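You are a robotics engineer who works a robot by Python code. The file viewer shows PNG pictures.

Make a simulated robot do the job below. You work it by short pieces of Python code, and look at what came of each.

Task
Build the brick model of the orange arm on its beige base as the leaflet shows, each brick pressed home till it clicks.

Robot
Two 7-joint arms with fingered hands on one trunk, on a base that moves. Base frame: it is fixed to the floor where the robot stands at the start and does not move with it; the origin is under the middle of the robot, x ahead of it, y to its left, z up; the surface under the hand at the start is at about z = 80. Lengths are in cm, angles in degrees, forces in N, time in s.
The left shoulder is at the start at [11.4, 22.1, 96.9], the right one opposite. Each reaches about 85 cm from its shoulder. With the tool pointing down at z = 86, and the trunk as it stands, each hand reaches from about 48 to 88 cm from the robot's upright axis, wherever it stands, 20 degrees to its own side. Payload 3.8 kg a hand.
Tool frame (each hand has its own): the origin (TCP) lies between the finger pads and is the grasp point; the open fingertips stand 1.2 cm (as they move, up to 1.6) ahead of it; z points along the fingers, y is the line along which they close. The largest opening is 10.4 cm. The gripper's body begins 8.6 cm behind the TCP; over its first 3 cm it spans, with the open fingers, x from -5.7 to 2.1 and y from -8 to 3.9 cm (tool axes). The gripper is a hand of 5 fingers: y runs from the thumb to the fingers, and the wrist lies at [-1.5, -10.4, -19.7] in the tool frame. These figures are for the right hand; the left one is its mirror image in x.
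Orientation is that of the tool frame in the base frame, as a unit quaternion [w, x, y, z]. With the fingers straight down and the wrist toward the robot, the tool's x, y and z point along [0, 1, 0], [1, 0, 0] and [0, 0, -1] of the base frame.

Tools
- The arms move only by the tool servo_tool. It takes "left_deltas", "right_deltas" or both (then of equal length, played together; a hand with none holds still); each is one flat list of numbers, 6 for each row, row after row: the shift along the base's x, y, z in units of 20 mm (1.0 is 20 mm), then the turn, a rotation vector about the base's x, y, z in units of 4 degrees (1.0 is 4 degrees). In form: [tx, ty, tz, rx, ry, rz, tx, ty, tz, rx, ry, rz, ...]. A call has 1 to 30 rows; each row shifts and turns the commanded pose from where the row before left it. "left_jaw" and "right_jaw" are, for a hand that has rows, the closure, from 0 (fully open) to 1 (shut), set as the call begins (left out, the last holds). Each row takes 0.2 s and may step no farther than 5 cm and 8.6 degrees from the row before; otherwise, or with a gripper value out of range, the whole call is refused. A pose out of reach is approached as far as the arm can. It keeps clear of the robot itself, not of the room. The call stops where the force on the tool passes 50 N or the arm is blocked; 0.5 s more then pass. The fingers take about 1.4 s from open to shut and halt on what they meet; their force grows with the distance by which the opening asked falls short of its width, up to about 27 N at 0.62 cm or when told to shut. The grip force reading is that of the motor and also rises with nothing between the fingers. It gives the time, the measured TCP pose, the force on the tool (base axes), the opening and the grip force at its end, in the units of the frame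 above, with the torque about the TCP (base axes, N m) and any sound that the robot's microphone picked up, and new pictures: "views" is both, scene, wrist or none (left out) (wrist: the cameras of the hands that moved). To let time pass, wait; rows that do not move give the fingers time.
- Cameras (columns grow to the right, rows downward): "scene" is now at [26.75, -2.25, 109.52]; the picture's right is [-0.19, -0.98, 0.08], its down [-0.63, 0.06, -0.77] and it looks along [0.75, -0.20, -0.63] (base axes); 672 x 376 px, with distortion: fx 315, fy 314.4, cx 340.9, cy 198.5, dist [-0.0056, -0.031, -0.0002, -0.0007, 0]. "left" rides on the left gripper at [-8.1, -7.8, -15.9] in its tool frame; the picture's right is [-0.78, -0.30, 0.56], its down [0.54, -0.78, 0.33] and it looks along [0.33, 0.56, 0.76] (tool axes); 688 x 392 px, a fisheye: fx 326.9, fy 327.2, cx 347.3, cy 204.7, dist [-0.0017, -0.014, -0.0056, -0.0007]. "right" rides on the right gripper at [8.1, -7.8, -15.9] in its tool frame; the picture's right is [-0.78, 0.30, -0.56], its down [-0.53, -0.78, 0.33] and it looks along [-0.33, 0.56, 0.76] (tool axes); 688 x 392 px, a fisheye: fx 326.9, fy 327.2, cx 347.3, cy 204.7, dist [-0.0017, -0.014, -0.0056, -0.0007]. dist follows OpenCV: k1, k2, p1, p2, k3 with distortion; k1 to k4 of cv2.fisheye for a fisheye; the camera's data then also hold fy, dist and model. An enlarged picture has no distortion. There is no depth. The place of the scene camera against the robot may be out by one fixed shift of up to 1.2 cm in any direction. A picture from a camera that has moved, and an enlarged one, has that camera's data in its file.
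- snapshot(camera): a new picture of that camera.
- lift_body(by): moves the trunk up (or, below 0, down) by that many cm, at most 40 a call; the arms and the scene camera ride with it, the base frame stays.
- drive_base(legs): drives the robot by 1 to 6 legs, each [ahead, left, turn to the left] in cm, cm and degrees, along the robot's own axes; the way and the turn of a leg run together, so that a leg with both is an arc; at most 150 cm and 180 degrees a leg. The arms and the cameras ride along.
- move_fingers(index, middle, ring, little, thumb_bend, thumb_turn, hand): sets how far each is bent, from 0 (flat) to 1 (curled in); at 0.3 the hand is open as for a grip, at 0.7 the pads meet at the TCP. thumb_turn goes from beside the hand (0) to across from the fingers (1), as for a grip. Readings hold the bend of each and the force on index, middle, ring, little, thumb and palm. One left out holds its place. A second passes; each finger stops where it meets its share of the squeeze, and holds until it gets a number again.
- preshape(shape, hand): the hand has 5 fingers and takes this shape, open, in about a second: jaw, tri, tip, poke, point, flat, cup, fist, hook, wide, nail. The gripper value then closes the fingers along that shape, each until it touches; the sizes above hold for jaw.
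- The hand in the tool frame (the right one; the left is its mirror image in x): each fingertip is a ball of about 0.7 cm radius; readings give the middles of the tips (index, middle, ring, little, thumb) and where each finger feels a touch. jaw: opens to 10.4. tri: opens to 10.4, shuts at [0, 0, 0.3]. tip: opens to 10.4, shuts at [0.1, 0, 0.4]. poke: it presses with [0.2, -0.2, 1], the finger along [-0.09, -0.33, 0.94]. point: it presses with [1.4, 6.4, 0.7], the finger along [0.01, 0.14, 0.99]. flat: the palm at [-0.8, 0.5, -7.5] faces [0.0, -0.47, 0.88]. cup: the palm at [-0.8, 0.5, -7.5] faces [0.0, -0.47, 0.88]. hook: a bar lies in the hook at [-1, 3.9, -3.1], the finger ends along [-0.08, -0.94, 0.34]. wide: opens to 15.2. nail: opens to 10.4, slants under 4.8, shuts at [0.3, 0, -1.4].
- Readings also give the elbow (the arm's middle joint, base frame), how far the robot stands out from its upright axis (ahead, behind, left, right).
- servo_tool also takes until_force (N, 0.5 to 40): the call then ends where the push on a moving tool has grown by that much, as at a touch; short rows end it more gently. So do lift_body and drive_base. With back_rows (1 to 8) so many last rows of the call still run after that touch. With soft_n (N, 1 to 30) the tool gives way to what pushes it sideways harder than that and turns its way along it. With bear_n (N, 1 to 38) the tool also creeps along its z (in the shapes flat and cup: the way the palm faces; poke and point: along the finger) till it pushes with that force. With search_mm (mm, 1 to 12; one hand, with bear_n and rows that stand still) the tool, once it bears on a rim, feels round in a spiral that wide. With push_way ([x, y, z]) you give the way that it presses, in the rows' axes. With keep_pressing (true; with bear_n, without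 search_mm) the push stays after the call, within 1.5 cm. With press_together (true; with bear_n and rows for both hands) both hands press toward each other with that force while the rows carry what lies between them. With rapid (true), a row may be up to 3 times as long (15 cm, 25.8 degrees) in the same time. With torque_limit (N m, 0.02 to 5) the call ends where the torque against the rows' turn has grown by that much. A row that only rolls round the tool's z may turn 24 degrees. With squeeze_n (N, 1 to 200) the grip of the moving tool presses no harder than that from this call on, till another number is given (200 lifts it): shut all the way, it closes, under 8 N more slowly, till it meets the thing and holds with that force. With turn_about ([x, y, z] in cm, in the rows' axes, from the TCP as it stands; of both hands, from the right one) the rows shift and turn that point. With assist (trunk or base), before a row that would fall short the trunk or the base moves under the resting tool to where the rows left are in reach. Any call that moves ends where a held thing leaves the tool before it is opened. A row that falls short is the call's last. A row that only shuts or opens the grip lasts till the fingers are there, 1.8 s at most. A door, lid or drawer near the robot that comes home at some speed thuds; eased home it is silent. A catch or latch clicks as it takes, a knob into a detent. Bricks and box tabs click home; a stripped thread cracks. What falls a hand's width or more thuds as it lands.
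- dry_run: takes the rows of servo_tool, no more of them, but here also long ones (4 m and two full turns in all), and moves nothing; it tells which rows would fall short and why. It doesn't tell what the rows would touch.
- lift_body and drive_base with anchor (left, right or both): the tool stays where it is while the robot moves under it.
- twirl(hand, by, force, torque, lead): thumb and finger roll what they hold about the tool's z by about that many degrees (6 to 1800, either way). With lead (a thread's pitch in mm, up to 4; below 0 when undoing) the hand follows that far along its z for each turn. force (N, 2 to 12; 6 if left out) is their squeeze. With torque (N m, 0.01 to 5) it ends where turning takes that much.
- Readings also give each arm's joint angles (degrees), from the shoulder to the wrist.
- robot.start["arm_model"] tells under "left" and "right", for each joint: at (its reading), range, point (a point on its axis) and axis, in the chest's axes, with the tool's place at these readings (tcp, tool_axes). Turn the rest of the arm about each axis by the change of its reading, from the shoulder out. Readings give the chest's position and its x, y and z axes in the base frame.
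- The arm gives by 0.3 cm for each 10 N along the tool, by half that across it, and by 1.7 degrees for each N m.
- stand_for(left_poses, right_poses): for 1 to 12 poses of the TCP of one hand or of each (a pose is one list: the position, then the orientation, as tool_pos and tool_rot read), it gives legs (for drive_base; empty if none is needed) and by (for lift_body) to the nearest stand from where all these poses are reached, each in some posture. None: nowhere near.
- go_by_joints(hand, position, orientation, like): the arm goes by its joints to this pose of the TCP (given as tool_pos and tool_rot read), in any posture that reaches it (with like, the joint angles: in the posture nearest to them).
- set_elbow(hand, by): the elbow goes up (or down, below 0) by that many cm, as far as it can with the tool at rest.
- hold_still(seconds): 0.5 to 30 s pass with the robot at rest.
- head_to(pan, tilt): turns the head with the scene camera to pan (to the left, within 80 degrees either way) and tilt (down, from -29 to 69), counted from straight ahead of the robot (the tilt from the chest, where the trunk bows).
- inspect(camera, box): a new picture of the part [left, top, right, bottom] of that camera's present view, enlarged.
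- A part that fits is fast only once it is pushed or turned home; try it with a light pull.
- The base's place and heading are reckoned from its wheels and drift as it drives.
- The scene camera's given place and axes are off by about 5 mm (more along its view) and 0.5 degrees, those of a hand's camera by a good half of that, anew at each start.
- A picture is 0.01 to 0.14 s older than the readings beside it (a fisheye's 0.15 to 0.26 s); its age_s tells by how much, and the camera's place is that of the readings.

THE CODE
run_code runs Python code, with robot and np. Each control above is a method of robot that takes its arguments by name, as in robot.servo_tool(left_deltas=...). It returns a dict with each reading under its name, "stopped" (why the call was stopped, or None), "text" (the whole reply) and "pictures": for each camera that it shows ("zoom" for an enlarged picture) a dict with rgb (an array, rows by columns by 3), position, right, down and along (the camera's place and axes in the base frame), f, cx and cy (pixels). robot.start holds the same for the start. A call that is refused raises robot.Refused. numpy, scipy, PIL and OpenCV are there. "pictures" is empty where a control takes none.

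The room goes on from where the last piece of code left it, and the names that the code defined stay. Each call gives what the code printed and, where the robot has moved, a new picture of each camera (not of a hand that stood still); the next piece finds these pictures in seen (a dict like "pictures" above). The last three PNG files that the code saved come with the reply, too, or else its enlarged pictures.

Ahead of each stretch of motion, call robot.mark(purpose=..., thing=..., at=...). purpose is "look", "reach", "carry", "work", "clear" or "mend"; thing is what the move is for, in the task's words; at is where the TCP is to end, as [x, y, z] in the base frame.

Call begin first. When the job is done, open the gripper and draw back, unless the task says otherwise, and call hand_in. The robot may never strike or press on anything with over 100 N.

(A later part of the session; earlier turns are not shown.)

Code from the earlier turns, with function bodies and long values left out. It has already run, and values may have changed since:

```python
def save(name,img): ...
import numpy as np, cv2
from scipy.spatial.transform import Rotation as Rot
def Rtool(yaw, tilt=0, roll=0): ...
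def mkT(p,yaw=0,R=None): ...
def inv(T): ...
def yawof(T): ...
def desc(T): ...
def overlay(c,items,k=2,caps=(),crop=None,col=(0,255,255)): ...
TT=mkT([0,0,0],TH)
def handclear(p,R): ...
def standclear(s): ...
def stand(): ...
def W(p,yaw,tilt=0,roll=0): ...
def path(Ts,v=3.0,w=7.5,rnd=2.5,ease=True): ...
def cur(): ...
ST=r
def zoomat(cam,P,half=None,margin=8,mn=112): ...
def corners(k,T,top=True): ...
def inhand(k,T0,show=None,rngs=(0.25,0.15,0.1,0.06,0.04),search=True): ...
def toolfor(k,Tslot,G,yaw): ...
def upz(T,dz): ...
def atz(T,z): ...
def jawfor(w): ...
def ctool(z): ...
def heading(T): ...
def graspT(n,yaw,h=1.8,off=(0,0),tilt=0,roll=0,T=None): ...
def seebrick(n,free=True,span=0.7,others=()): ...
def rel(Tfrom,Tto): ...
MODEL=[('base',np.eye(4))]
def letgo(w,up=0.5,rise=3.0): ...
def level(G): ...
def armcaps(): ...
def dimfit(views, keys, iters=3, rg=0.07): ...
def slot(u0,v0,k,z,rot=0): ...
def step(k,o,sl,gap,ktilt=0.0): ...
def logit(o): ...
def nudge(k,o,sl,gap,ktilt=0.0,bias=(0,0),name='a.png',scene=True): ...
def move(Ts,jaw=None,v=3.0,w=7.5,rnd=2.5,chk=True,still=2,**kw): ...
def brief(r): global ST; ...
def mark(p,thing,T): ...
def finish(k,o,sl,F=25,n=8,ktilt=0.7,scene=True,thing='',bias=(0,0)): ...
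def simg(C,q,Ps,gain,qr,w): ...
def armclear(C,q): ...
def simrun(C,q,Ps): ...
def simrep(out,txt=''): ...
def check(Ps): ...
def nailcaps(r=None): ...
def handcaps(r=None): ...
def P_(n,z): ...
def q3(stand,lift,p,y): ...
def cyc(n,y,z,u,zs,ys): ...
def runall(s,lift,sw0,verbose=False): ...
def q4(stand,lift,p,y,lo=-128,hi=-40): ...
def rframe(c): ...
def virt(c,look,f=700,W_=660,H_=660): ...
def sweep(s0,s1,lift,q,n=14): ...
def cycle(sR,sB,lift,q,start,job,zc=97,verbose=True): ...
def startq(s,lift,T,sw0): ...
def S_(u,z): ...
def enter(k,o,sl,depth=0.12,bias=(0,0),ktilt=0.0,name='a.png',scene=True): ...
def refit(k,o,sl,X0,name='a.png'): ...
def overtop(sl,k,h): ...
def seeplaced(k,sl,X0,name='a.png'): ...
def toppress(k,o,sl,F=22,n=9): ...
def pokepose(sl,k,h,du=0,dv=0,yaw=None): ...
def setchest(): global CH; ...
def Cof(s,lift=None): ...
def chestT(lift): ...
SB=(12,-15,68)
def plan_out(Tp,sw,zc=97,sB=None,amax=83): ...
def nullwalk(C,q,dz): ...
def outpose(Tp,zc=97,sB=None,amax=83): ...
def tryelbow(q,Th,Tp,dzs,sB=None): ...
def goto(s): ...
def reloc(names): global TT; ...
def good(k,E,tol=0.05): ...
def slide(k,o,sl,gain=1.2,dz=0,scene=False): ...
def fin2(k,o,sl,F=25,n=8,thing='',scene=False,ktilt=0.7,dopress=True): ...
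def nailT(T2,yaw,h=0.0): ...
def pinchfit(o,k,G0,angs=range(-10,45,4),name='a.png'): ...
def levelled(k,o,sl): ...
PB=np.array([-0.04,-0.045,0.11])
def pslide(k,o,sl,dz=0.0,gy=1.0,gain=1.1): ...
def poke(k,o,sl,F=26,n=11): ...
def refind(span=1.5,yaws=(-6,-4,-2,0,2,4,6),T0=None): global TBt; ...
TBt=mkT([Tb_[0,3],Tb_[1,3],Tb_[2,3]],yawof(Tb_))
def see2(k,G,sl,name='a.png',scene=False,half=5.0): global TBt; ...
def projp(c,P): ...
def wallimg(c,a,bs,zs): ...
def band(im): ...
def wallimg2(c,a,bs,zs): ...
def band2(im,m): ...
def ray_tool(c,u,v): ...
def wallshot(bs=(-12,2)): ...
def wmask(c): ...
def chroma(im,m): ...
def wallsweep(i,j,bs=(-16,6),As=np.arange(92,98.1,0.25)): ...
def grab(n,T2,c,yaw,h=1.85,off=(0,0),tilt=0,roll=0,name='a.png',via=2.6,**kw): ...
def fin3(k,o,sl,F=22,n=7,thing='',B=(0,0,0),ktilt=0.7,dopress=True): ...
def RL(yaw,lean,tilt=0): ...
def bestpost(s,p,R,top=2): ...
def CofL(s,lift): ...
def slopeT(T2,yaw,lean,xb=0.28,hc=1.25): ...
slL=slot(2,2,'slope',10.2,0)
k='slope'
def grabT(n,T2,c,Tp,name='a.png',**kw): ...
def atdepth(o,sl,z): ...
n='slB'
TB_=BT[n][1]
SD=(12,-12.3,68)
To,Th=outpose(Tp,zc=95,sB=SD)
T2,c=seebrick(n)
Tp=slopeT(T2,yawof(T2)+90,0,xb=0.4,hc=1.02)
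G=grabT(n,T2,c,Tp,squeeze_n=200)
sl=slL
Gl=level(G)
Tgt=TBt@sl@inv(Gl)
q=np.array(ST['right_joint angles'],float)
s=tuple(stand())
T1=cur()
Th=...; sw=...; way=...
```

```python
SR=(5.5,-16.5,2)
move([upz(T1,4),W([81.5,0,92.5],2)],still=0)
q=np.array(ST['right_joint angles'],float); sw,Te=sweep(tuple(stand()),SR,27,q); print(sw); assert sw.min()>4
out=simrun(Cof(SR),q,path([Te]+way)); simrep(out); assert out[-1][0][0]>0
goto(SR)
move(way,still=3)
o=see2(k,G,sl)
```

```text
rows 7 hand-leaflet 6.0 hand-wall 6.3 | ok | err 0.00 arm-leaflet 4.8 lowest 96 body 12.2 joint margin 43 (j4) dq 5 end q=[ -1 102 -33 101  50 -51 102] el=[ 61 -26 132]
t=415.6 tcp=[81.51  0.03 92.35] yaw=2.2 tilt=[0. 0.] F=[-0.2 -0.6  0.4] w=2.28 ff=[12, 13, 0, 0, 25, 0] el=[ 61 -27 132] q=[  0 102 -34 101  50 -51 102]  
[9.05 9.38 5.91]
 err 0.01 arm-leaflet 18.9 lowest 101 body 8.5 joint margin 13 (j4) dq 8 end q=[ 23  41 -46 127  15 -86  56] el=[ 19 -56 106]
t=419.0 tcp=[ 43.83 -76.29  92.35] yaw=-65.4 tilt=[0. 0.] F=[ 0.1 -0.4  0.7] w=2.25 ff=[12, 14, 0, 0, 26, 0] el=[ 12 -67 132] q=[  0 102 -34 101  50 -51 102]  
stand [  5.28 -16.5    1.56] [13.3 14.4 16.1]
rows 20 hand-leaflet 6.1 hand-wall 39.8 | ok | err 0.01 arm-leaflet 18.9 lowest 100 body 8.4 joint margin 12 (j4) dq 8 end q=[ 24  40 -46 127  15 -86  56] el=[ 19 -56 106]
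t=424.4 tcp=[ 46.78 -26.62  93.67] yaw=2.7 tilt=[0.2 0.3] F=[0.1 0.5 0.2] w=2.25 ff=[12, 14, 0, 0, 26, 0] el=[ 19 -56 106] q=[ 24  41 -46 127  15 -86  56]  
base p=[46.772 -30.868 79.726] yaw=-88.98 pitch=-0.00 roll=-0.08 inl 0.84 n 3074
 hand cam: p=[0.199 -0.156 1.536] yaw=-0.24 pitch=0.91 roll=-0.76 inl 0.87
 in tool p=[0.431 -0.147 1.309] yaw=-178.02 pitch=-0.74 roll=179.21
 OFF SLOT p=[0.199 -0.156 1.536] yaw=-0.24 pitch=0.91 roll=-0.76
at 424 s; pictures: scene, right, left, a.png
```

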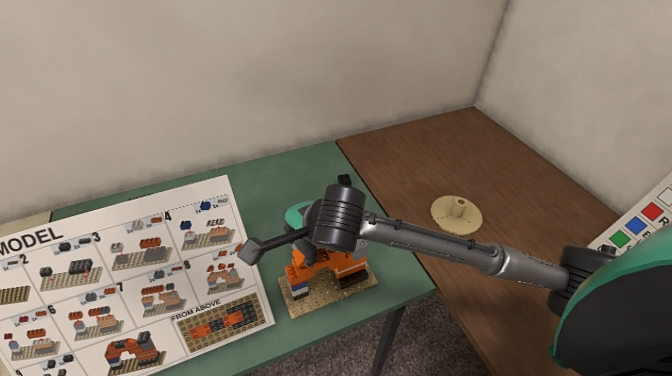

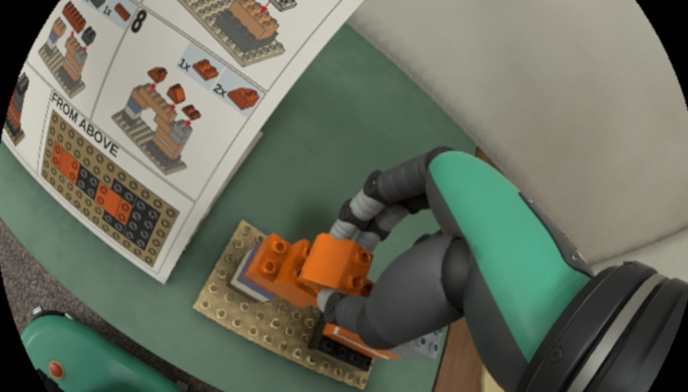

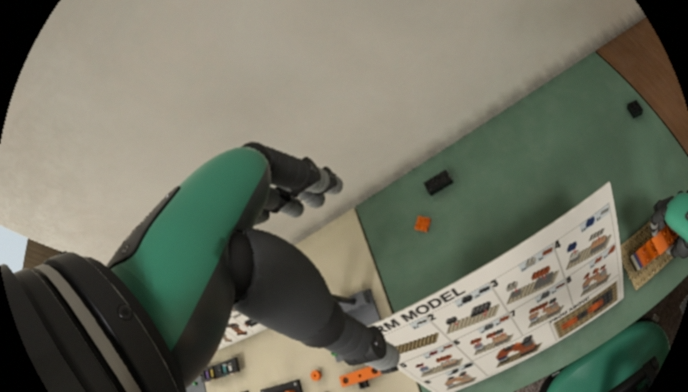

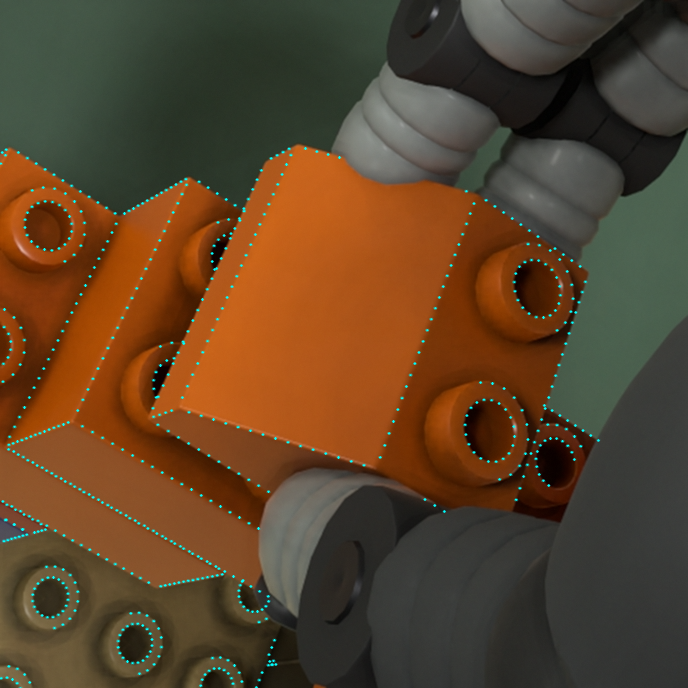

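```python
o=fin3(k,o,sl,21,7,'orange slope',B=(-0.02,-0.02,0.04))
```

```text
t=425.4 tcp=[ 47.01 -26.51  92.77] yaw=2.7 tilt=[-0.4 -0.7] F=[0.3 0.4 0.3] w=2.25 ff=[12, 14, 0, 0, 26, 0] el=[ 19 -56 106] q=[ 24  40 -48 126  13 -85  56]  
base p=[46.926 -30.812 80.052] yaw=-88.99 pitch=0.01 roll=0.00 inl 0.84 n 2903
 hand cam: p=[0.039 -0.030 0.546] yaw=-0.33 pitch=0.03 roll=-0.34 inl 0.85
 in tool p=[0.428 -0.144 1.315] yaw=-177.98 pitch=-0.71 roll=179.17
 OFF SLOT p=[0.039 -0.030 0.546] yaw=-0.33 pitch=0.03 roll=-0.34
t=426.7 tcp=[ 47.01 -26.46  92.55] yaw=3.3 tilt=[-0.4 -0.6] F=[-0.6  0.3  2.4] w=2.25 ff=[12, 14, 0, 0, 26, 0] el=[ 19 -56 106] q=[ 24  40 -48 126  13 -84  55]  
base p=[46.905 -30.823 79.959] yaw=-89.02 pitch=0.07 roll=0.02 inl 0.84 n 2885
 hand cam: p=[0.013 0.018 0.279] yaw=0.23 pitch=0.48 roll=-0.31 inl 0.83
 in tool p=[0.431 -0.138 1.307] yaw=-178.01 pitch=-1.10 roll=179.15
 OFF SLOT p=[0.013 0.018 0.279] yaw=0.23 pitch=0.48 roll=-0.31
t=428.3 tcp=[ 46.98 -26.33  92.07] yaw=3.2 tilt=[-0.7 -0.4] F=[-2.2 -2.6 20.9] w=2.33 ff=[13, 15, 0, 0, 29, 0] el=[ 19 -55 106] q=[ 23  40 -48 125  12 -83  56]  ['heard: click']
base p=[46.849 -30.845 79.860] yaw=-89.00 pitch=-0.16 roll=-0.09 inl 0.84 n 2808
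 hand cam: p=[0.035 0.043 -0.080] yaw=0.45 pitch=0.18 roll=0.32 inl 0.82
 in tool p=[0.379 -0.156 1.190] yaw=-178.28 pitch=-0.60 roll=179.37
 OFF SLOT p=[0.035 0.043 -0.080] yaw=0.45 pitch=0.18 roll=0.32
click True
at 428 s; pictures: scene, right, a.png
```

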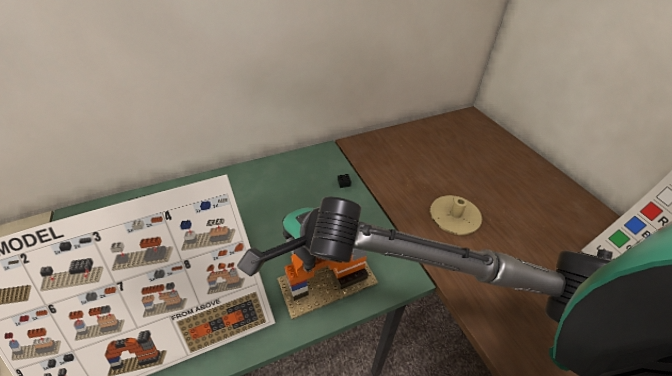

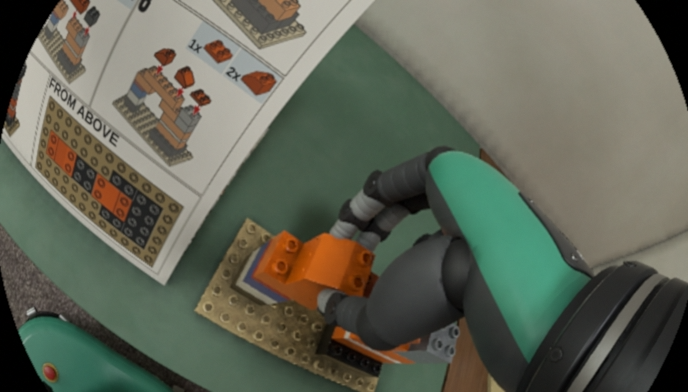

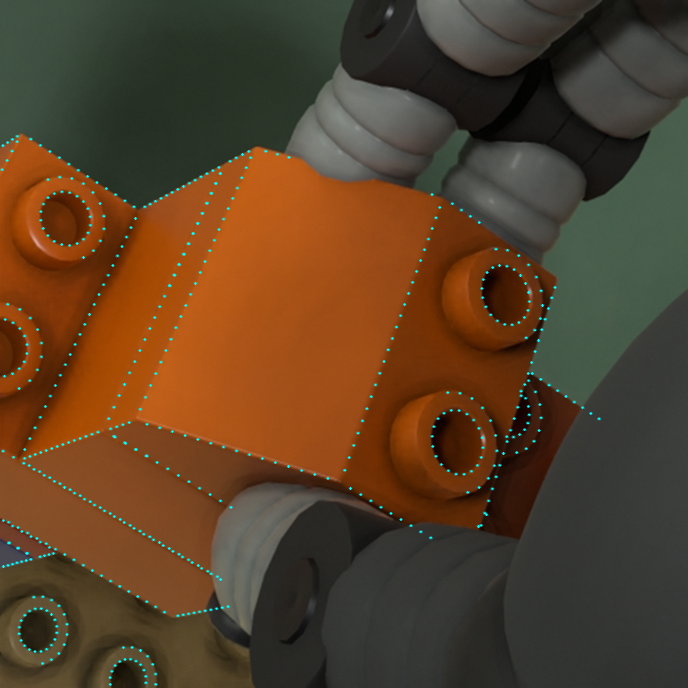

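```python
MODEL.append((k,sl))
mark('clear','orange slope',upz(cur(),4))
letgo(4.8,up=1.0,rise=3.4)
q=np.array(ST['right_joint angles'],float); C=Cof(stand())
n='op'; k='p2x2'
for y in (48.3,138.3):
    Tp=graspT(n,y,-0.6); print(y,np.round(handclear(Tp[:3,3],Tp[:3,:3]),1))
    for s in [SB,(12,-12,68),(12,-9,70),(12,-6,72),(12,-3,72),(12,-6,80)]:
        print('  ',s,np.round(q4(s,27,Tp[:3,3],y),1),np.round(standclear(s),1))
```

```text
t=429.8 tcp=[ 46.98 -26.45  95.51] yaw=3.3 tilt=[-0.4 -0.6] F=[-0.5  0.   0.3] w=4.85 ff=[0, 0, 0, 0, 0, 0] el=[ 20 -55 106] q=[ 26  40 -45 128  16 -89  54]  
48.3 [9.6 7.7]
   (12, -15, 68) [   7.3 -127.1] [ 8.4  3.5 11.3]
   (12, -12, 68) [   7.4 -122.8] [ 9.5  3.5 14.3]
   (12, -9, 70) [   7.8 -126.5] [10.3  3.7 17.5]
   (12, -6, 72) [   7.8 -124.7] [11.3  3.9 20.8]
   (12, -3, 72) [   6.7 -115.2] [ 8.5  3.9 23.8]
   (12, -6, 80) [   6.2 -109. ] [ 9.   5.1 22. ]
138.3 [21.  1.]
   (12, -15, 68) [-9  0] [ 8.4  3.5 11.3]
   (12, -12, 68) [-9  0] [ 9.5  3.5 14.3]
   (12, -9, 70) [-9  0] [10.3  3.7 17.5]
   (12, -6, 72) [-9  0] [11.3  3.9 20.8]
   (12, -3, 72) [-9  0] [ 8.5  3.9 23.8]
   (12, -6, 80) [-9  0] [ 9.   5.1 22. ]
at 430 s; pictures: scene, right
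```

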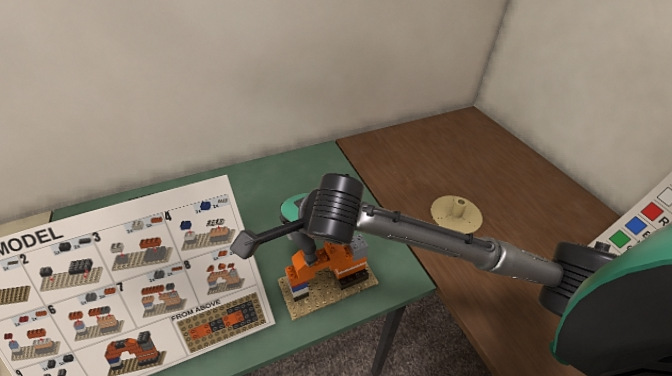

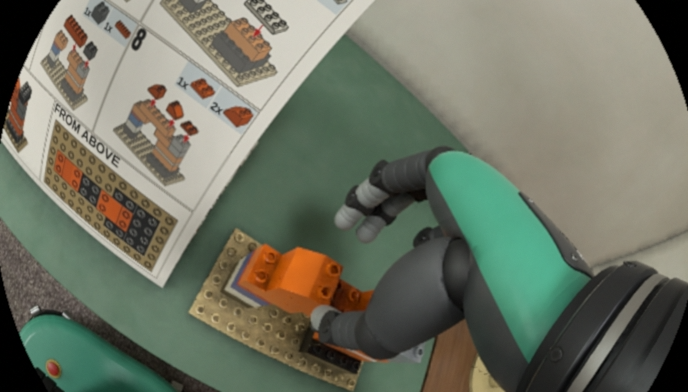

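```python
Tp=graspT(n,48.3,-0.6)
for s in [SB,(12,-12,68),(12,-9,70)]:
    To,Th=outpose(Tp,zc=96,sB=s)
    out=simrun(C,q,path([cur(),upz(cur(),0.6),To])); simrep(out,'out %s %s %.0f'%(s,np.round(To[:3,3],1),heading(To)))
    tryelbow(out[-1][0],Th,Tp,(0,6,9,12,14),sB=s)
```

```text
out (12, -15, 68) [ 57.8 -66.4  96. ] -18 err 0.00 arm-leaflet 19.6 lowest 101 body 8.4 joint margin 16 (j4) dq 5 end q=[ 19  69 -18  88  53 -56  29] el=[ 15 -65 117]
elbow +0 sweep [8. 8. 5.] err 0.00 arm-leaflet -1.0 lowest 94 body 10.1 joint margin 56 (j4) dq 5 end q=[ 19  52 -26  66  43 -38  24] el=[ 57 -22 110]
elbow +6 sweep [13.  8.  5.] err 0.00 arm-leaflet 4.6 lowest 94 body 11.0 joint margin 56 (j4) dq 5 end q=[ 42  64 -68  66  52 -27  42] el=[ 60 -21 116]
elbow +9 sweep [13.  8.  5.] err 0.00 arm-leaflet 7.0 lowest 94 body 11.1 joint margin 33 (j3) dq 5 end q=[  72   63 -114   66   55  -18   61] el=[ 62 -18 121]
elbow +12 sweep [13.  8.  5.] err 0.01 arm-leaflet 7.5 lowest 94 body 10.9 joint margin 3 (j3) dq 7 end q=[  85   59 -137   66   50  -12   77] el=[ 62 -15 123]
elbow +14 sweep [13.  8.  5.] err 0.01 arm-leaflet 7.5 lowest 94 body 10.8 joint margin 0 (j3) dq 7 end q=[  86   58 -138   66   49  -12   79] el=[ 61 -15 123]
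out (12, -12, 68) [ 55.1 -67.6  96. ] -18 err 0.00 arm-leaflet 19.6 lowest 101 body 8.4 joint margin 15 (j4) dq 5 end q=[  8  78 -15  92  58 -50  33] el=[ 12 -67 121]
elbow +0 sweep [11.  8.  5.] err 0.00 arm-leaflet -0.0 lowest 94 body 10.6 joint margin 52 (j4) dq 4 end q=[ 13  57 -24  72  45 -36  27] el=[ 57 -22 111]
elbow +6 sweep [13.  8.  5.] err 0.01 arm-leaflet 7.6 lowest 94 body 11.4 joint margin 20 (j3) dq 7 end q=[  78   67 -125   72   46  -15   72] el=[ 62 -16 122]
elbow +9 sweep [13.  8.  5.] err 0.01 arm-leaflet 7.8 lowest 94 body 11.2 joint margin 0 (j3) dq 8 end q=[  86   64 -137   72   41  -12   83] el=[ 62 -15 124]
elbow +12 sweep [13.  8.  5.] err 0.01 arm-leaflet 7.8 lowest 94 body 11.2 joint margin 0 (j3) dq 8 end q=[  86   64 -137   72   41  -12   83] el=[ 62 -15 124]
elbow +14 sweep [13.  8.  5.] err 0.01 arm-leaflet 7.8 lowest 94 body 11.2 joint margin 0 (j3) dq 8 end q=[  86   64 -137   72   41  -12   83] el=[ 62 -15 124]
out (12, -9, 70) [ 50.5 -70.4  96. ] -20 err 0.01 arm-leaflet 19.6 lowest 101 body 8.4 joint margin 14 (j4) dq 9 end q=[-11 108 -22  97  70 -23  51] el=[ 13 -67 134]
elbow +0 sweep [12.  8.  6.] err 0.02 arm-leaflet 0.2 lowest 94 body 10.9 joint margin 39 (j2) dq 21 end q=[ -3  59 -11  77  46 -35  26] el=[ 57 -22 112]
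elbow +6 sweep [12.  8.  6.] err 2.71 arm-leaflet 9.0 lowest 97 body 10.8 joint margin 0 (j1) dq 77 end q=[-66 117   4  84  -6 -11 142] el=[ 62 -11 130]
elbow +9 sweep [12.  8.  6.] err 2.71 arm-leaflet 9.0 lowest 97 body 10.2 joint margin 0 (j7) dq 19 end q=[-66 117   4  84  -6 -11 142] el=[ 62 -11 130]
elbow +12 sweep [12.  8.  6.] err 2.71 arm-leaflet 9.0 lowest 97 body 10.2 joint margin 0 (j7) dq 19 end q=[-66 117   4  84  -6 -11 142] el=[ 62 -11 130]
elbow +14 sweep [12.  8.  6.] err 2.71 arm-leaflet 9.0 lowest 97 body 10.2 joint margin 0 (j7) dq 19 end q=[-66 117   4  84  -6 -11 142] el=[ 62 -11 130]
at 430 s; pictures: none, as the robot has not moved
```

```python
mark('reach','orange 2x2 plate',Tp)
To,Th=outpose(Tp,zc=96,sB=SB)
move([upz(cur(),0.8),To],still=0)
q=np.array(ST['right_joint angles'],float); tryelbow(q,Th,Tp,(7,8,9))
brief(robot.set_elbow(hand='right',by=8))
brief(robot.preshape(shape='nail',hand='right'))
q=np.array(ST['right_joint angles'],float); tryelbow(q,Th,Tp,(0,))
z=robot.inspect(camera='scene',box=[260,220,400,330])['pictures']['zoom']; save('b.png',z['rgb'])
```

```text
rows 17 hand-leaflet 6.1 hand-wall 29.9 | ok | err 0.00 arm-leaflet 19.6 lowest 101 body 8.4 joint margin 15 (j4) dq 5 end q=[ 17  70 -17  89  53 -56  31] el=[ 15 -66 117]
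t=433.5 tcp=[ 57.92 -66.26  95.82] yaw=-17.8 tilt=[0.  0.2] F=[ 0.1 -0.8  0.3] w=4.89 ff=[0, 0, 0, 0, 0, 0] el=[ 15 -66 117] q=[ 18  70 -18  89  53 -55  31]  
elbow +7 sweep [13.  8.  5.] err 0.00 arm-leaflet 5.8 lowest 94 body 11.1 joint margin 56 (j4) dq 5 end q=[ 54  65 -86  66  54 -24  49] el=[ 61 -20 118]
elbow +8 sweep [13.  8.  5.] err 0.00 arm-leaflet 6.7 lowest 94 body 11.1 joint margin 44 (j3) dq 5 end q=[  65   64 -103   66   55  -20   55] el=[ 61 -19 120]
elbow +9 sweep [13.  8.  5.] err 0.01 arm-leaflet 7.1 lowest 94 body 11.0 joint margin 29 (j3) dq 5 end q=[  74   63 -118   66   54  -17   63] el=[ 62 -17 121]
t=435.6 tcp=[ 57.88 -66.23  95.85] yaw=-17.8 tilt=[-0.1  0.1] F=[ 0.5 -1.   0.4] w=4.89 ff=[0, 0, 0, 0, 0, 0] el=[ 16 -67 125] q=[ 77  81 -92  89  63 -42  42]  
t=436.5 tcp=[ 57.89 -66.24  95.84] yaw=-17.8 tilt=[-0.1  0.1] F=[ 1.2 -0.8  0.1] w=9.72 ff=[0, 0, 0, 0, 0, 0] el=[ 16 -67 125] q=[ 77  81 -92  89  63 -42  42]  
elbow +0 sweep [13.  8.  5.] err 0.01 arm-leaflet 6.5 lowest 94 body 11.1 joint margin 49 (j3) dq 5 end q=[ 62  65 -98  66  55 -21  53] el=[ 61 -19 119]
at 437 s; pictures: scene, right, b.png
```

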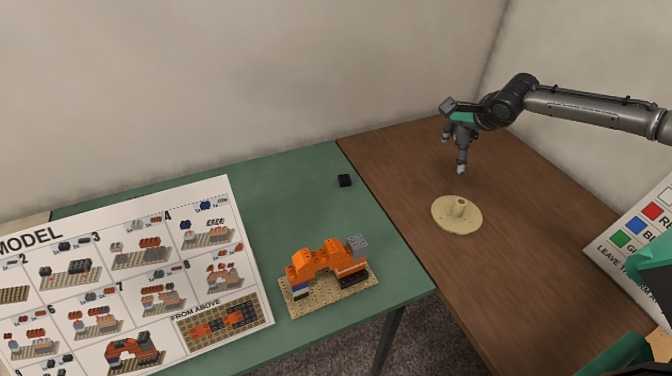

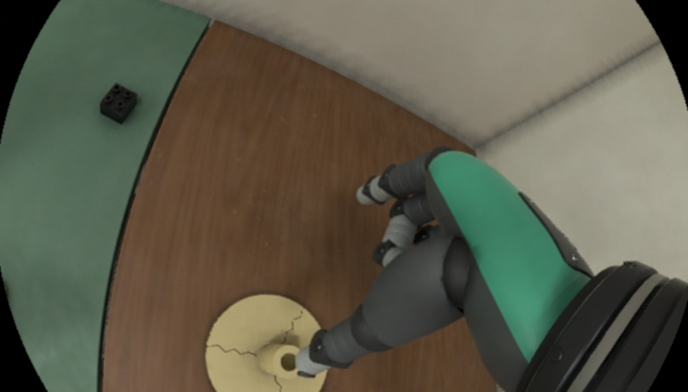

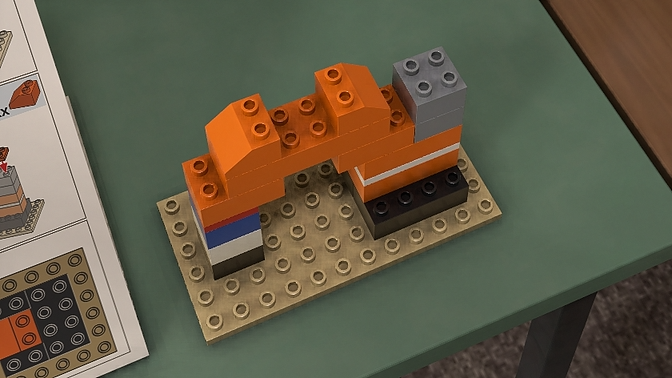

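```python
goto(SB)
reloc(['op'])
Tp=graspT(n,48.3,0.0)
move([upz(Tp,4.0)],jaw=jawfor(4.2),still=3)
T2,c=seebrick(n)
print(ST['right_fingertips'])
```

```text
t=440.0 tcp=[78.45 13.06 95.95] yaw=48.5 tilt=[-0.1  0.1] F=[ 0.2  0.5 -0.6] w=10.01 ff=[0, 0, 0, 0, 0, 0] el=[ 62 -25 125] q=[ 77  81 -92  89  63 -42  42]  
stand [ 12.19 -15.02  68.16] [ 8.1  3.3 11.3]
reloc score 0.55 inl 0.98 shift [-0.36  0.65  0.15] yaw 0.37
rows 7 hand-leaflet 5.9 hand-wall 7.7 | ok | err 0.00 arm-leaflet 8.5 lowest 99 body 11.5 joint margin 50 (j3) dq 3 end q=[ 66  70 -97  75  55 -28  52] el=[ 62 -21 121]
t=442.7 tcp=[78.73 13.24 83.9 ] yaw=48.1 tilt=[-0.1  0.1] F=[-0.6  0.3  0. ] w=4.29 ff=[0, 0, 0, 0, 0, 0] el=[ 62 -22 121] q=[ 64  70 -94  75  55 -28  51]  
op seen: score 0.57 p=[78.729 13.140 79.951] yaw=-41.60 pitch=0.00 roll=0.00 inl 0.96 n 265 | from map [-0.03  0.   -0.02] 0.1 | in tool [ 0.01 -0.01  3.84]
[[0.12, 2.91, -1.37], [-0.93, -0.38, -4.74], [-2.5, -0.7, -5.57], [-3.69, -0.81, -6.22], [0.21, -2.88, -1.51]]
at 443 s; pictures: scene, right, left, 921_zoom.png, 925_zoom.png
```

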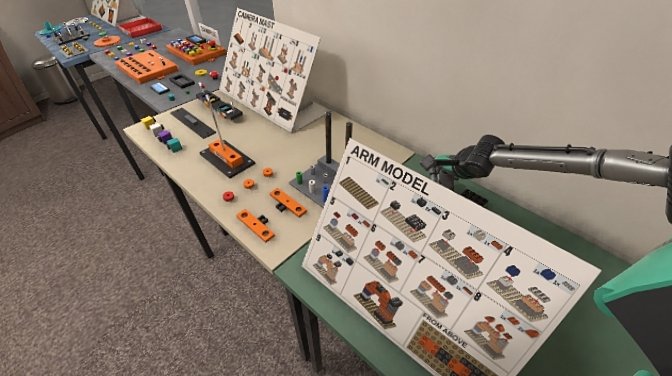

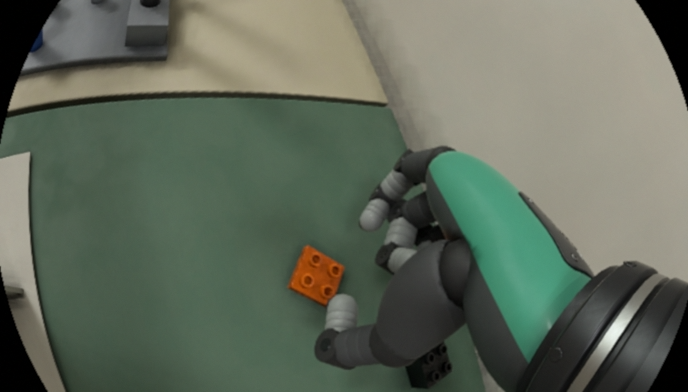

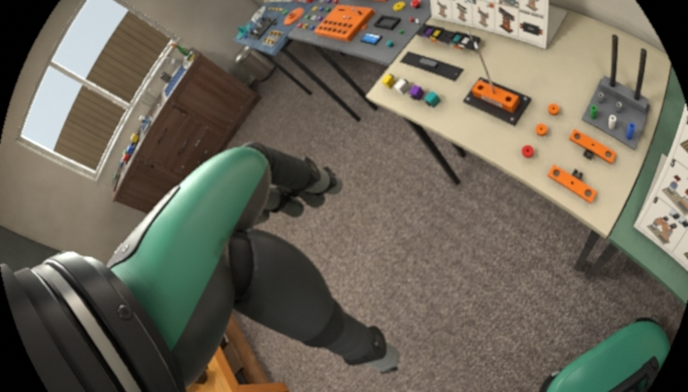

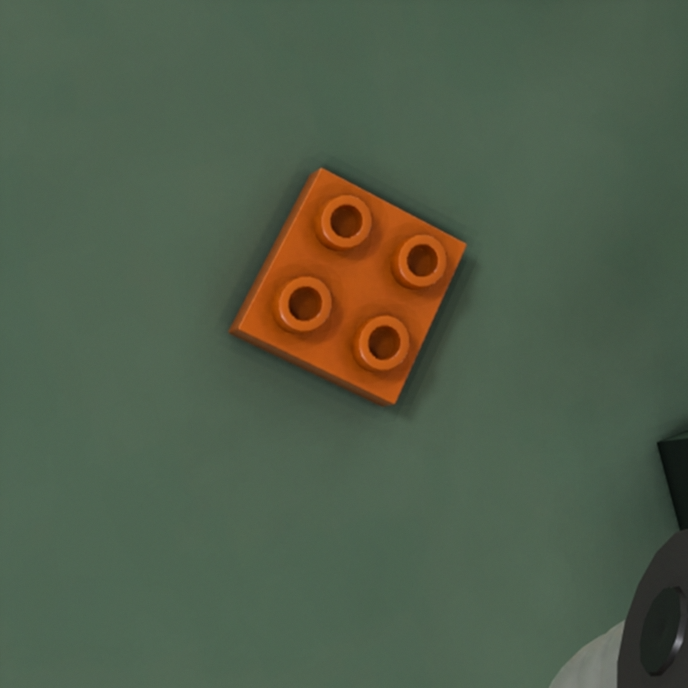

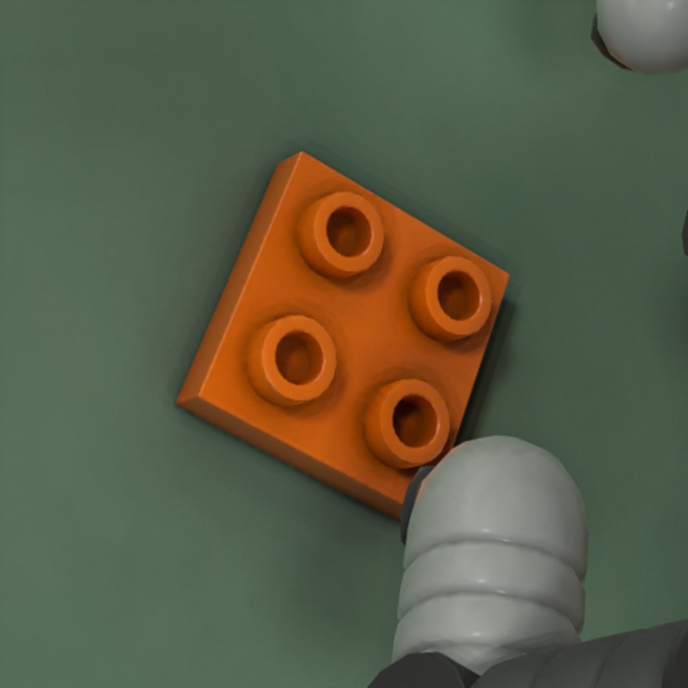

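```python
def nailT(T2,yaw,h=0.0,x=-0.05):
    R=Rtool(yaw)@Rot.from_euler('x',-0.85,degrees=True).as_matrix(); return mkT(T2[:3,3]-R@[x,0.0,h],R=R)
Tn=ctool(c['raw']); Tp=nailT(T2,yawof(T2)+90,-0.2)
move([rel(Tn,upz(Tp,2.0)),rel(Tn,Tp)],v=1.6,rnd=1.0,chk=False,still=2)
z0=zoomat('right',corners(k,T2),margin=12)
Th,info,c2=inhand(k,ctool(z0)@inv(Tp)@T2); G=inv(ctool(c2['raw']))@Th; print(info['inl'],desc(G),ST['right_fingertips'])
```

```text
t=444.2 tcp=[78.59 13.32 79.83] yaw=48.5 tilt=[-0.7  0.2] F=[0.1 0.1 0.7] w=4.29 ff=[0, 0, 0, 0, 0, 0] el=[ 62 -20 120] q=[ 62  65 -97  68  52 -22  56]  
0.79 p=[-0.130 -0.018 -0.272] yaw=-179.78 pitch=0.02 roll=178.92 [[0.12, 2.91, -1.37], [-0.93, -0.38, -4.74], [-2.5, -0.7, -5.57], [-3.69, -0.81, -6.22], [0.21, -2.88, -1.51]]
at 444 s; pictures: scene, right, 929_zoom.png, 930_zoom.png
```

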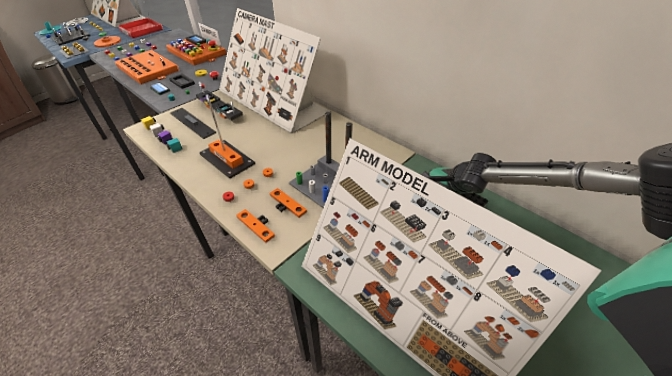

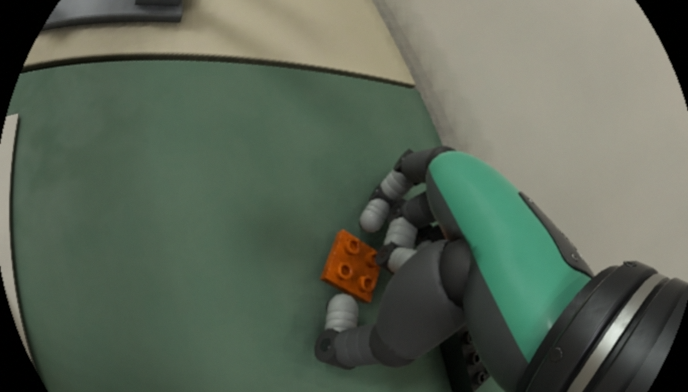

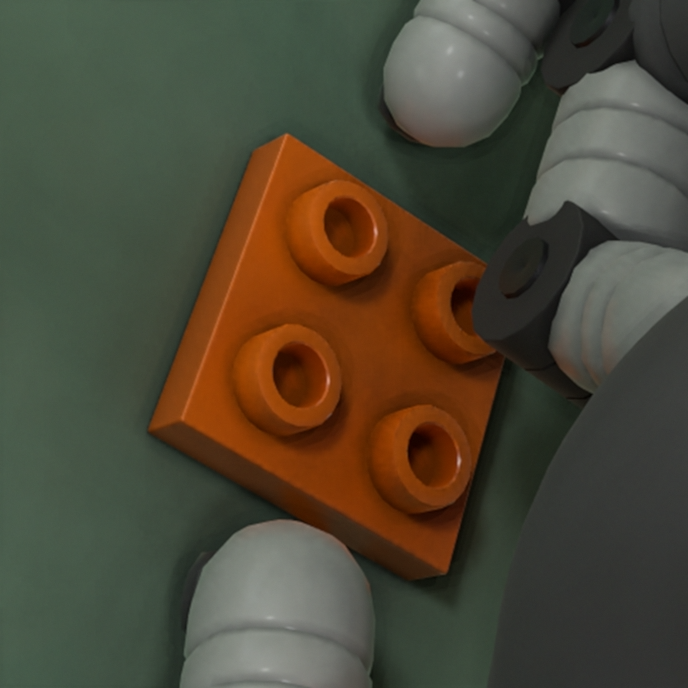

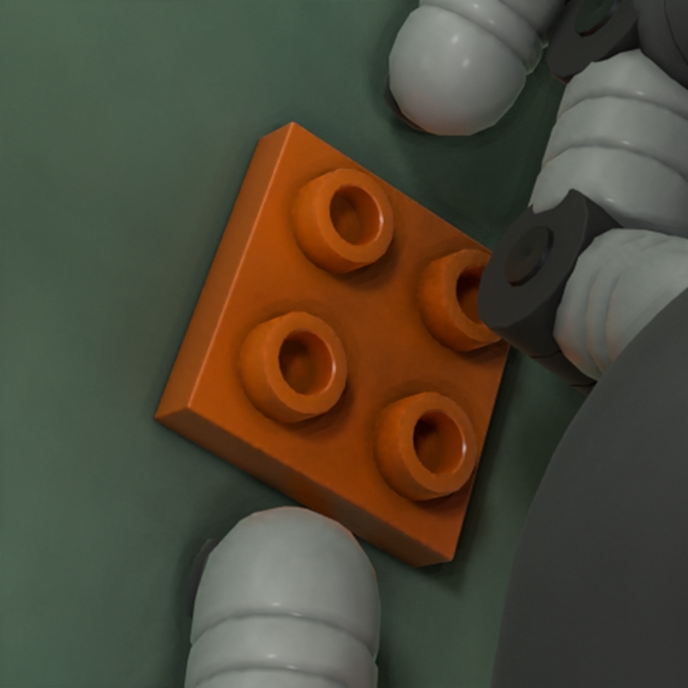

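```python
d=TT[:3,:3]@cur()[:3,:3]@np.array([-0.1,0,0])/2
r=brief(robot.servo_tool(right_deltas=[d[0],d[1],0,0,0,0]+[0]*30,bear_n=3.5,views='none')); print(r['right_fingertips'][0],r['right_fingertips'][4],r.get('right_touch'))
if r['right_finger forces'][0]+r['right_finger forces'][4]<1.5:
    r=brief(robot.servo_tool(right_deltas=[0]*18,bear_n=3.5,views='none')); print(r.get('right_touch'))
Th,info,c2=inhand(k,Th); G=inv(ctool(c2['raw']))@Th; print(info['inl'],desc(G))
```

```text
t=445.6 tcp=[78.79 13.16 79.39] yaw=48.5 tilt=[-0.7  0.2] F=[ 0.5 -0.9  4.9] w=4.29 ff=[1, 0, 0, 0, 4, 0] el=[ 62 -19 119] q=[ 61  64 -97  67  52 -21  55]  
[0.12, 2.91, -1.37] [0.21, -2.88, -1.51] [[0.53, 2.49, -0.74], None, None, None, [-0.16, -2.41, -0.69]]
0.75 p=[-0.030 -0.052 -0.783] yaw=-179.84 pitch=0.01 roll=178.91
at 446 s; pictures: scene, right, 934_zoom.png
```

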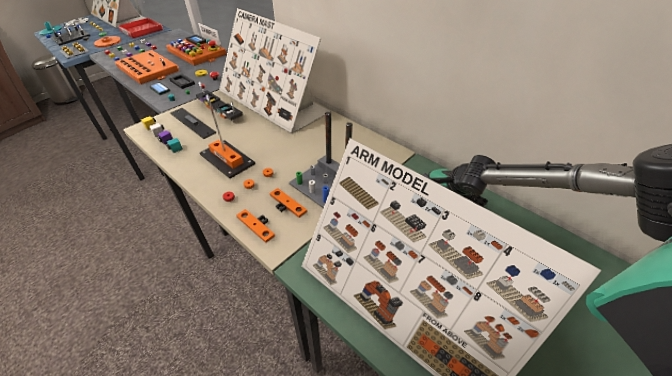

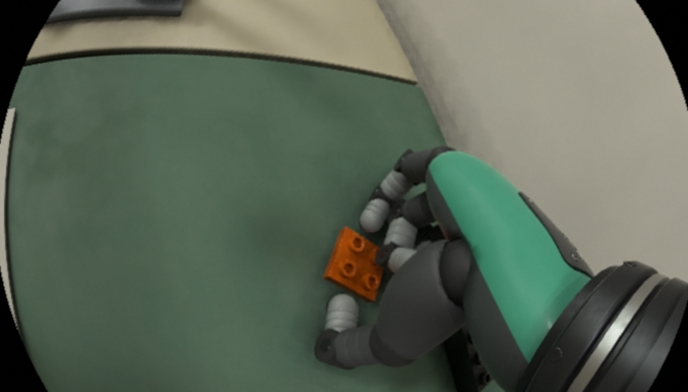

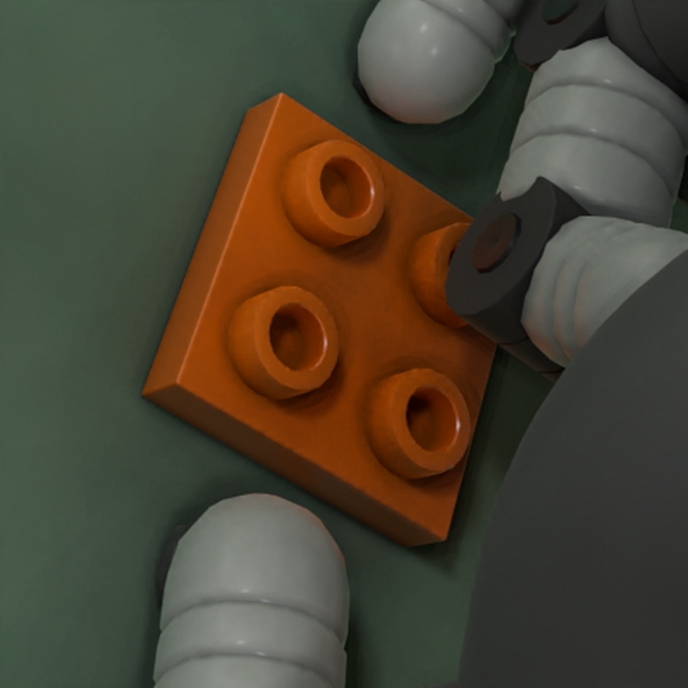

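```python
sl=slot(9,2,k,10.2); G0=mkT([0.03,-0.15,-0.62],R=level(G)[:3,:3])
Tgt=toolfor(k,TBt@sl,G0,1); print(desc(Tgt),heading(Tgt))
q=np.array(ST['right_joint angles'],float); s=tuple(stand()); T1=cur(); Th=atz(T1,92); Th[1,3]-=3
out=simrun(Cof(s),q,path([T1,upz(T1,4),Th])); simrep(out,'lift'); q2=out[-1][0]
way=[W([47,-43,93.2],0),atz(Tgt,92.8),upz(Tgt,1.5)]
sw,Te=sweep(s,SR,27,q2); out=simrun(Cof(SR),q2,path([Te]+way)); simrep(out,'  place %s %s'%(np.round(Te[:3,3]),np.round(sw)))
assert sw.min()>4 and out[-1][0][0]>0
r=brief(robot.servo_tool(right_deltas=[0]*24,right_jaw=1.0,squeeze_n=6,bear_n=3,views='none')); print(r['right_finger forces'],r.get('right_touch'))
assert min(r['right_finger forces'][0],r['right_finger forces'][4])>3
mark('carry','orange 2x2 plate',Tgt)
db=TT[:3,:3]@np.array([0,-3,0])/2/5
r=brief(robot.servo_tool(right_deltas=[0,0,0.4,0,0,0]*4+[db[0],db[1],0.86,0,0,0]*5+[0,0,0.4,0,0,0]+[0]*12,views='none')); print(r['right_finger forces'],r.get('right_touch'))
z0=zoomat('right',corners(k,cur()@G0),margin=12)
Th,info,c2=inhand(k,ctool(z0)@G0); G=inv(ctool(c2['raw']))@Th; print(info['inl'],desc(G))
save('a.png',overlay(c2,[(k,Th)],k=1,caps=c2['caps']))
```

```text
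p=[47.112 -37.271 90.050] yaw=91.17 pitch=0.00 roll=180.00 1.1662418625698012
lift err 0.00 arm-leaflet 6.5 lowest 94 body 11.1 joint margin 50 (j3) dq 5 end q=[ 72  83 -94  90  59 -35  45] el=[ 62 -27 125]
  place [ 56. -67.  92.] [11.  6.  5.] err 0.00 arm-leaflet 24.0 lowest 106 body 11.6 joint margin 15 (j4) dq 6 end q=[ 68  72 -96 128  28 -59  77] el=[ 20 -65 122]
t=446.9 tcp=[78.7  13.32 79.32] yaw=48.5 tilt=[-0.7  0.2] F=[-0.8 -0.1  3.2] w=2.78 ff=[7, 0, 0, 0, 7, 0] el=[ 62 -19 119] q=[ 61  64 -97  67  52 -21  55]  
[7.1, 0.0, 0.0, 0.0, 7.0, 0.1] [[0.08, 1.44, -1.03], None, None, None, [-0.01, -1.84, -0.93]]
t=449.5 tcp=[78.79 10.13 91.91] yaw=48.5 tilt=[-0.7  0.2] F=[0.3 0.7 0.4] w=2.55 ff=[6, 0, 0, 0, 6, 0] el=[ 62 -27 125] q=[ 70  83 -91  90  59 -35  45]  
[6.0, 0.0, 0.1, 0.0, 6.0, 0.0] [[-0.05, 1.53, -0.94], None, None, None, [0.05, -1.66, -0.91]]
0.7 p=[-0.098 -0.119 -0.640] yaw=179.25 pitch=6.85 roll=178.85
at 450 s; pictures: scene, right, a.png
```

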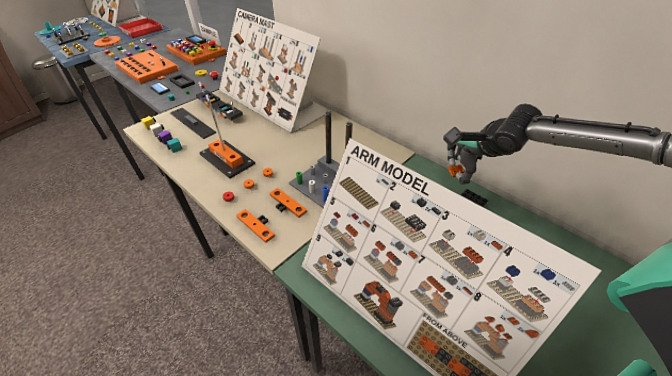

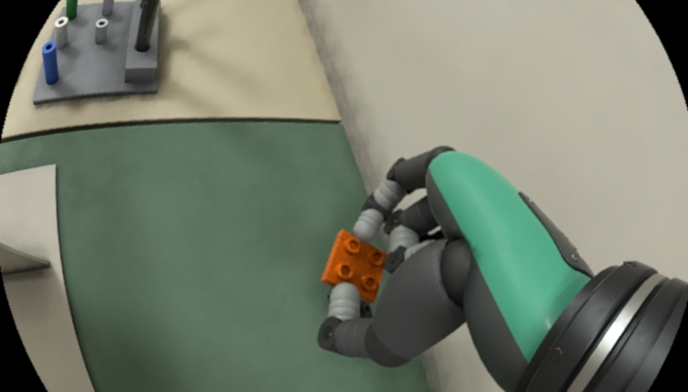

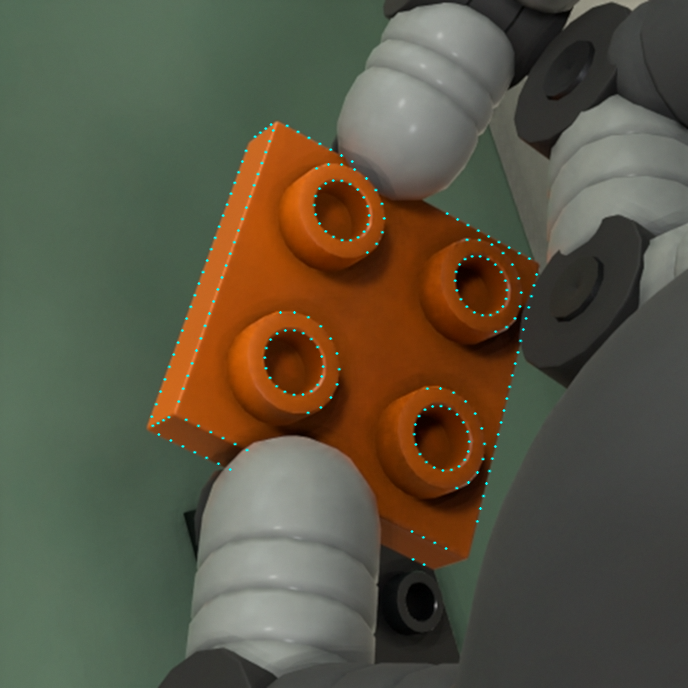

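```python
goto(SR)
Tgt=toolfor(k,TBt@sl,G0,1)
move([W([47,-43,93.2],0),atz(Tgt,92.8),upz(Tgt,1.6)],still=3)
o=see2(k,G,sl,name=None); o=pinchfit(o,k,G0,angs=range(-40,1,5)); print(ST['right_finger forces'],ST.get('right_touch'))
```

```text
t=453.2 tcp=[ 55.2  -67.69  91.76] yaw=-18.0 tilt=[-0.4 -0.2] F=[0.  0.1 0.2] w=2.56 ff=[6, 0, 0, 0, 6, 0] el=[ 14 -68 125] q=[ 70  83 -91  90  59 -36  45]  
stand [  5.4  -17.01   1.08] [13.  14.4 15.7]
rows 13 hand-leaflet 16.7 hand-wall 32.6 | ok | err 0.00 arm-leaflet 24.1 lowest 107 body 11.5 joint margin 15 (j4) dq 6 end q=[ 66  71 -93 128  28 -59  76] el=[ 19 -65 122]
t=456.5 tcp=[ 47.04 -37.2   91.81] yaw=1.1 tilt=[ 0.  -0.2] F=[-0.7 -0.2  0.8] w=2.55 ff=[6, 0, 0, 0, 6, 0] el=[ 20 -65 122] q=[ 65  71 -92 128  28 -60  75]  
base p=[46.862 -31.194 79.916] yaw=-88.76 pitch=-0.05 roll=-0.11 inl 0.73 n 2703
 hand cam: p=[-0.110 -0.102 1.545] yaw=0.45 pitch=-11.09 roll=-1.15 inl 0.86
 in tool p=[-0.121 -0.138 -0.651] yaw=179.38 pitch=11.00 roll=178.62
 OFF SLOT p=[-0.110 -0.102 1.545] yaw=0.45 pitch=-11.09 roll=-1.15
0.87 -25 p=[-0.122 -0.138 -0.651] yaw=179.40 pitch=11.00 roll=178.64
0.87 -15 p=[-0.121 -0.139 -0.653] yaw=179.38 pitch=10.99 roll=178.61
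0.87 -5 p=[-0.121 -0.138 -0.652] yaw=179.39 pitch=10.99 roll=178.63
0.86 -20 p=[-0.121 -0.138 -0.652] yaw=179.38 pitch=11.00 roll=178.62
OFF SLOT p=[-0.110 -0.101 1.544] yaw=0.43 pitch=-11.09 roll=-1.13
[5.7, 0.0, 0.0, 0.0, 5.7, 0.0] [[0.02, 1.51, -0.87], None, None, None, [-0.01, -1.62, -0.92]]
at 457 s; pictures: scene, right, left, a.png
```

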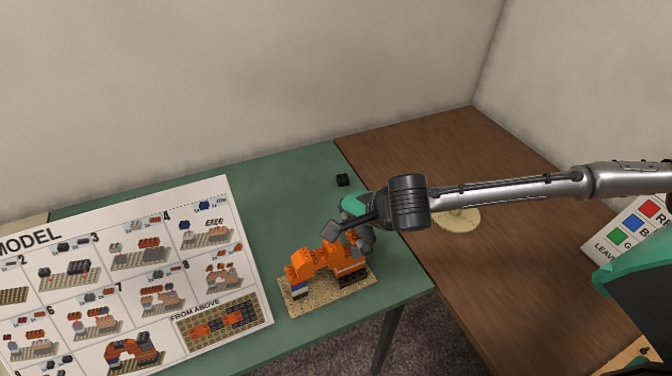

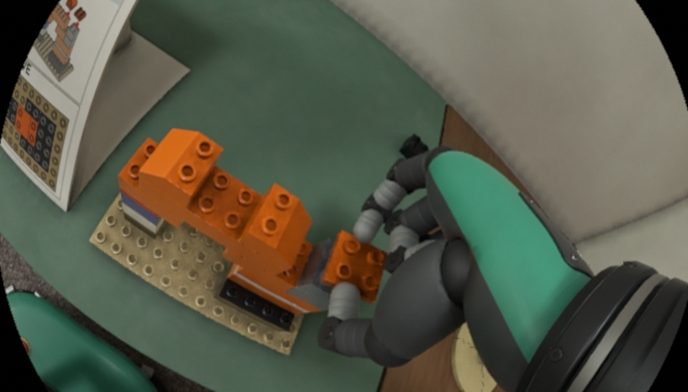

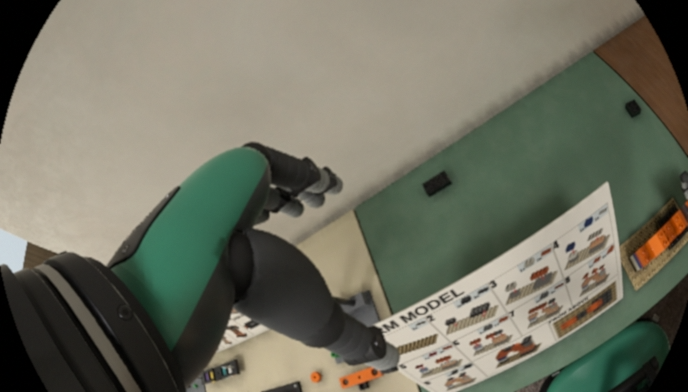

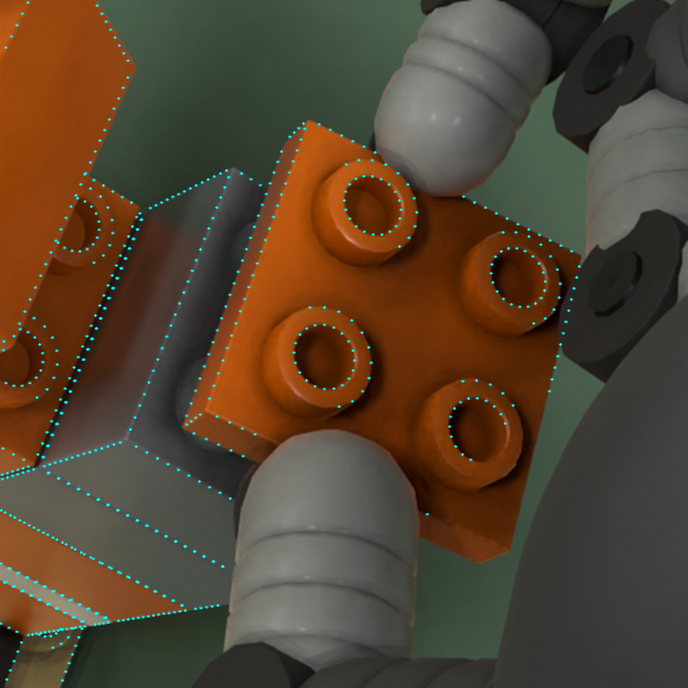

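```python
sb=sl@mkT(list(PB))
o2=levelled(k,o,sl); d=step(k,o2,sb,0.80,0.7); print(d*[2,2,2,4,4,4])
brief(robot.servo_tool(right_deltas=list(d/2)*2+[0]*18,views='none'))
o=see2(k,o['G'],sl); print('levelled',desc(levelled(k,o,sl)['E']))
```

```text
[ 0.1  -0.11 -0.63  0.23 -0.76 -0.43]
t=457.6 tcp=[ 47.09 -37.42  91.09] yaw=0.6 tilt=[-0.8  0.1] F=[ 0.4  0.7 -0.4] w=2.55 ff=[6, 0, 0, 0, 6, 0] el=[ 19 -65 121] q=[ 64  70 -92 127  26 -59  77]  
base p=[46.742 -31.118 79.933] yaw=-88.77 pitch=-0.05 roll=-0.10 inl 0.76 n 2538
 hand cam: p=[-0.028 0.074 0.843] yaw=-0.10 pitch=-11.06 roll=-0.36 inl 0.86
 in tool p=[-0.130 -0.125 -0.630] yaw=179.34 pitch=11.21 roll=178.73
 OFF SLOT p=[-0.028 0.074 0.843] yaw=-0.10 pitch=-11.06 roll=-0.36
levelled p=[-0.089 0.074 0.837] yaw=-0.10 pitch=0.00 roll=-0.36
at 458 s; pictures: scene, right, a.png
```

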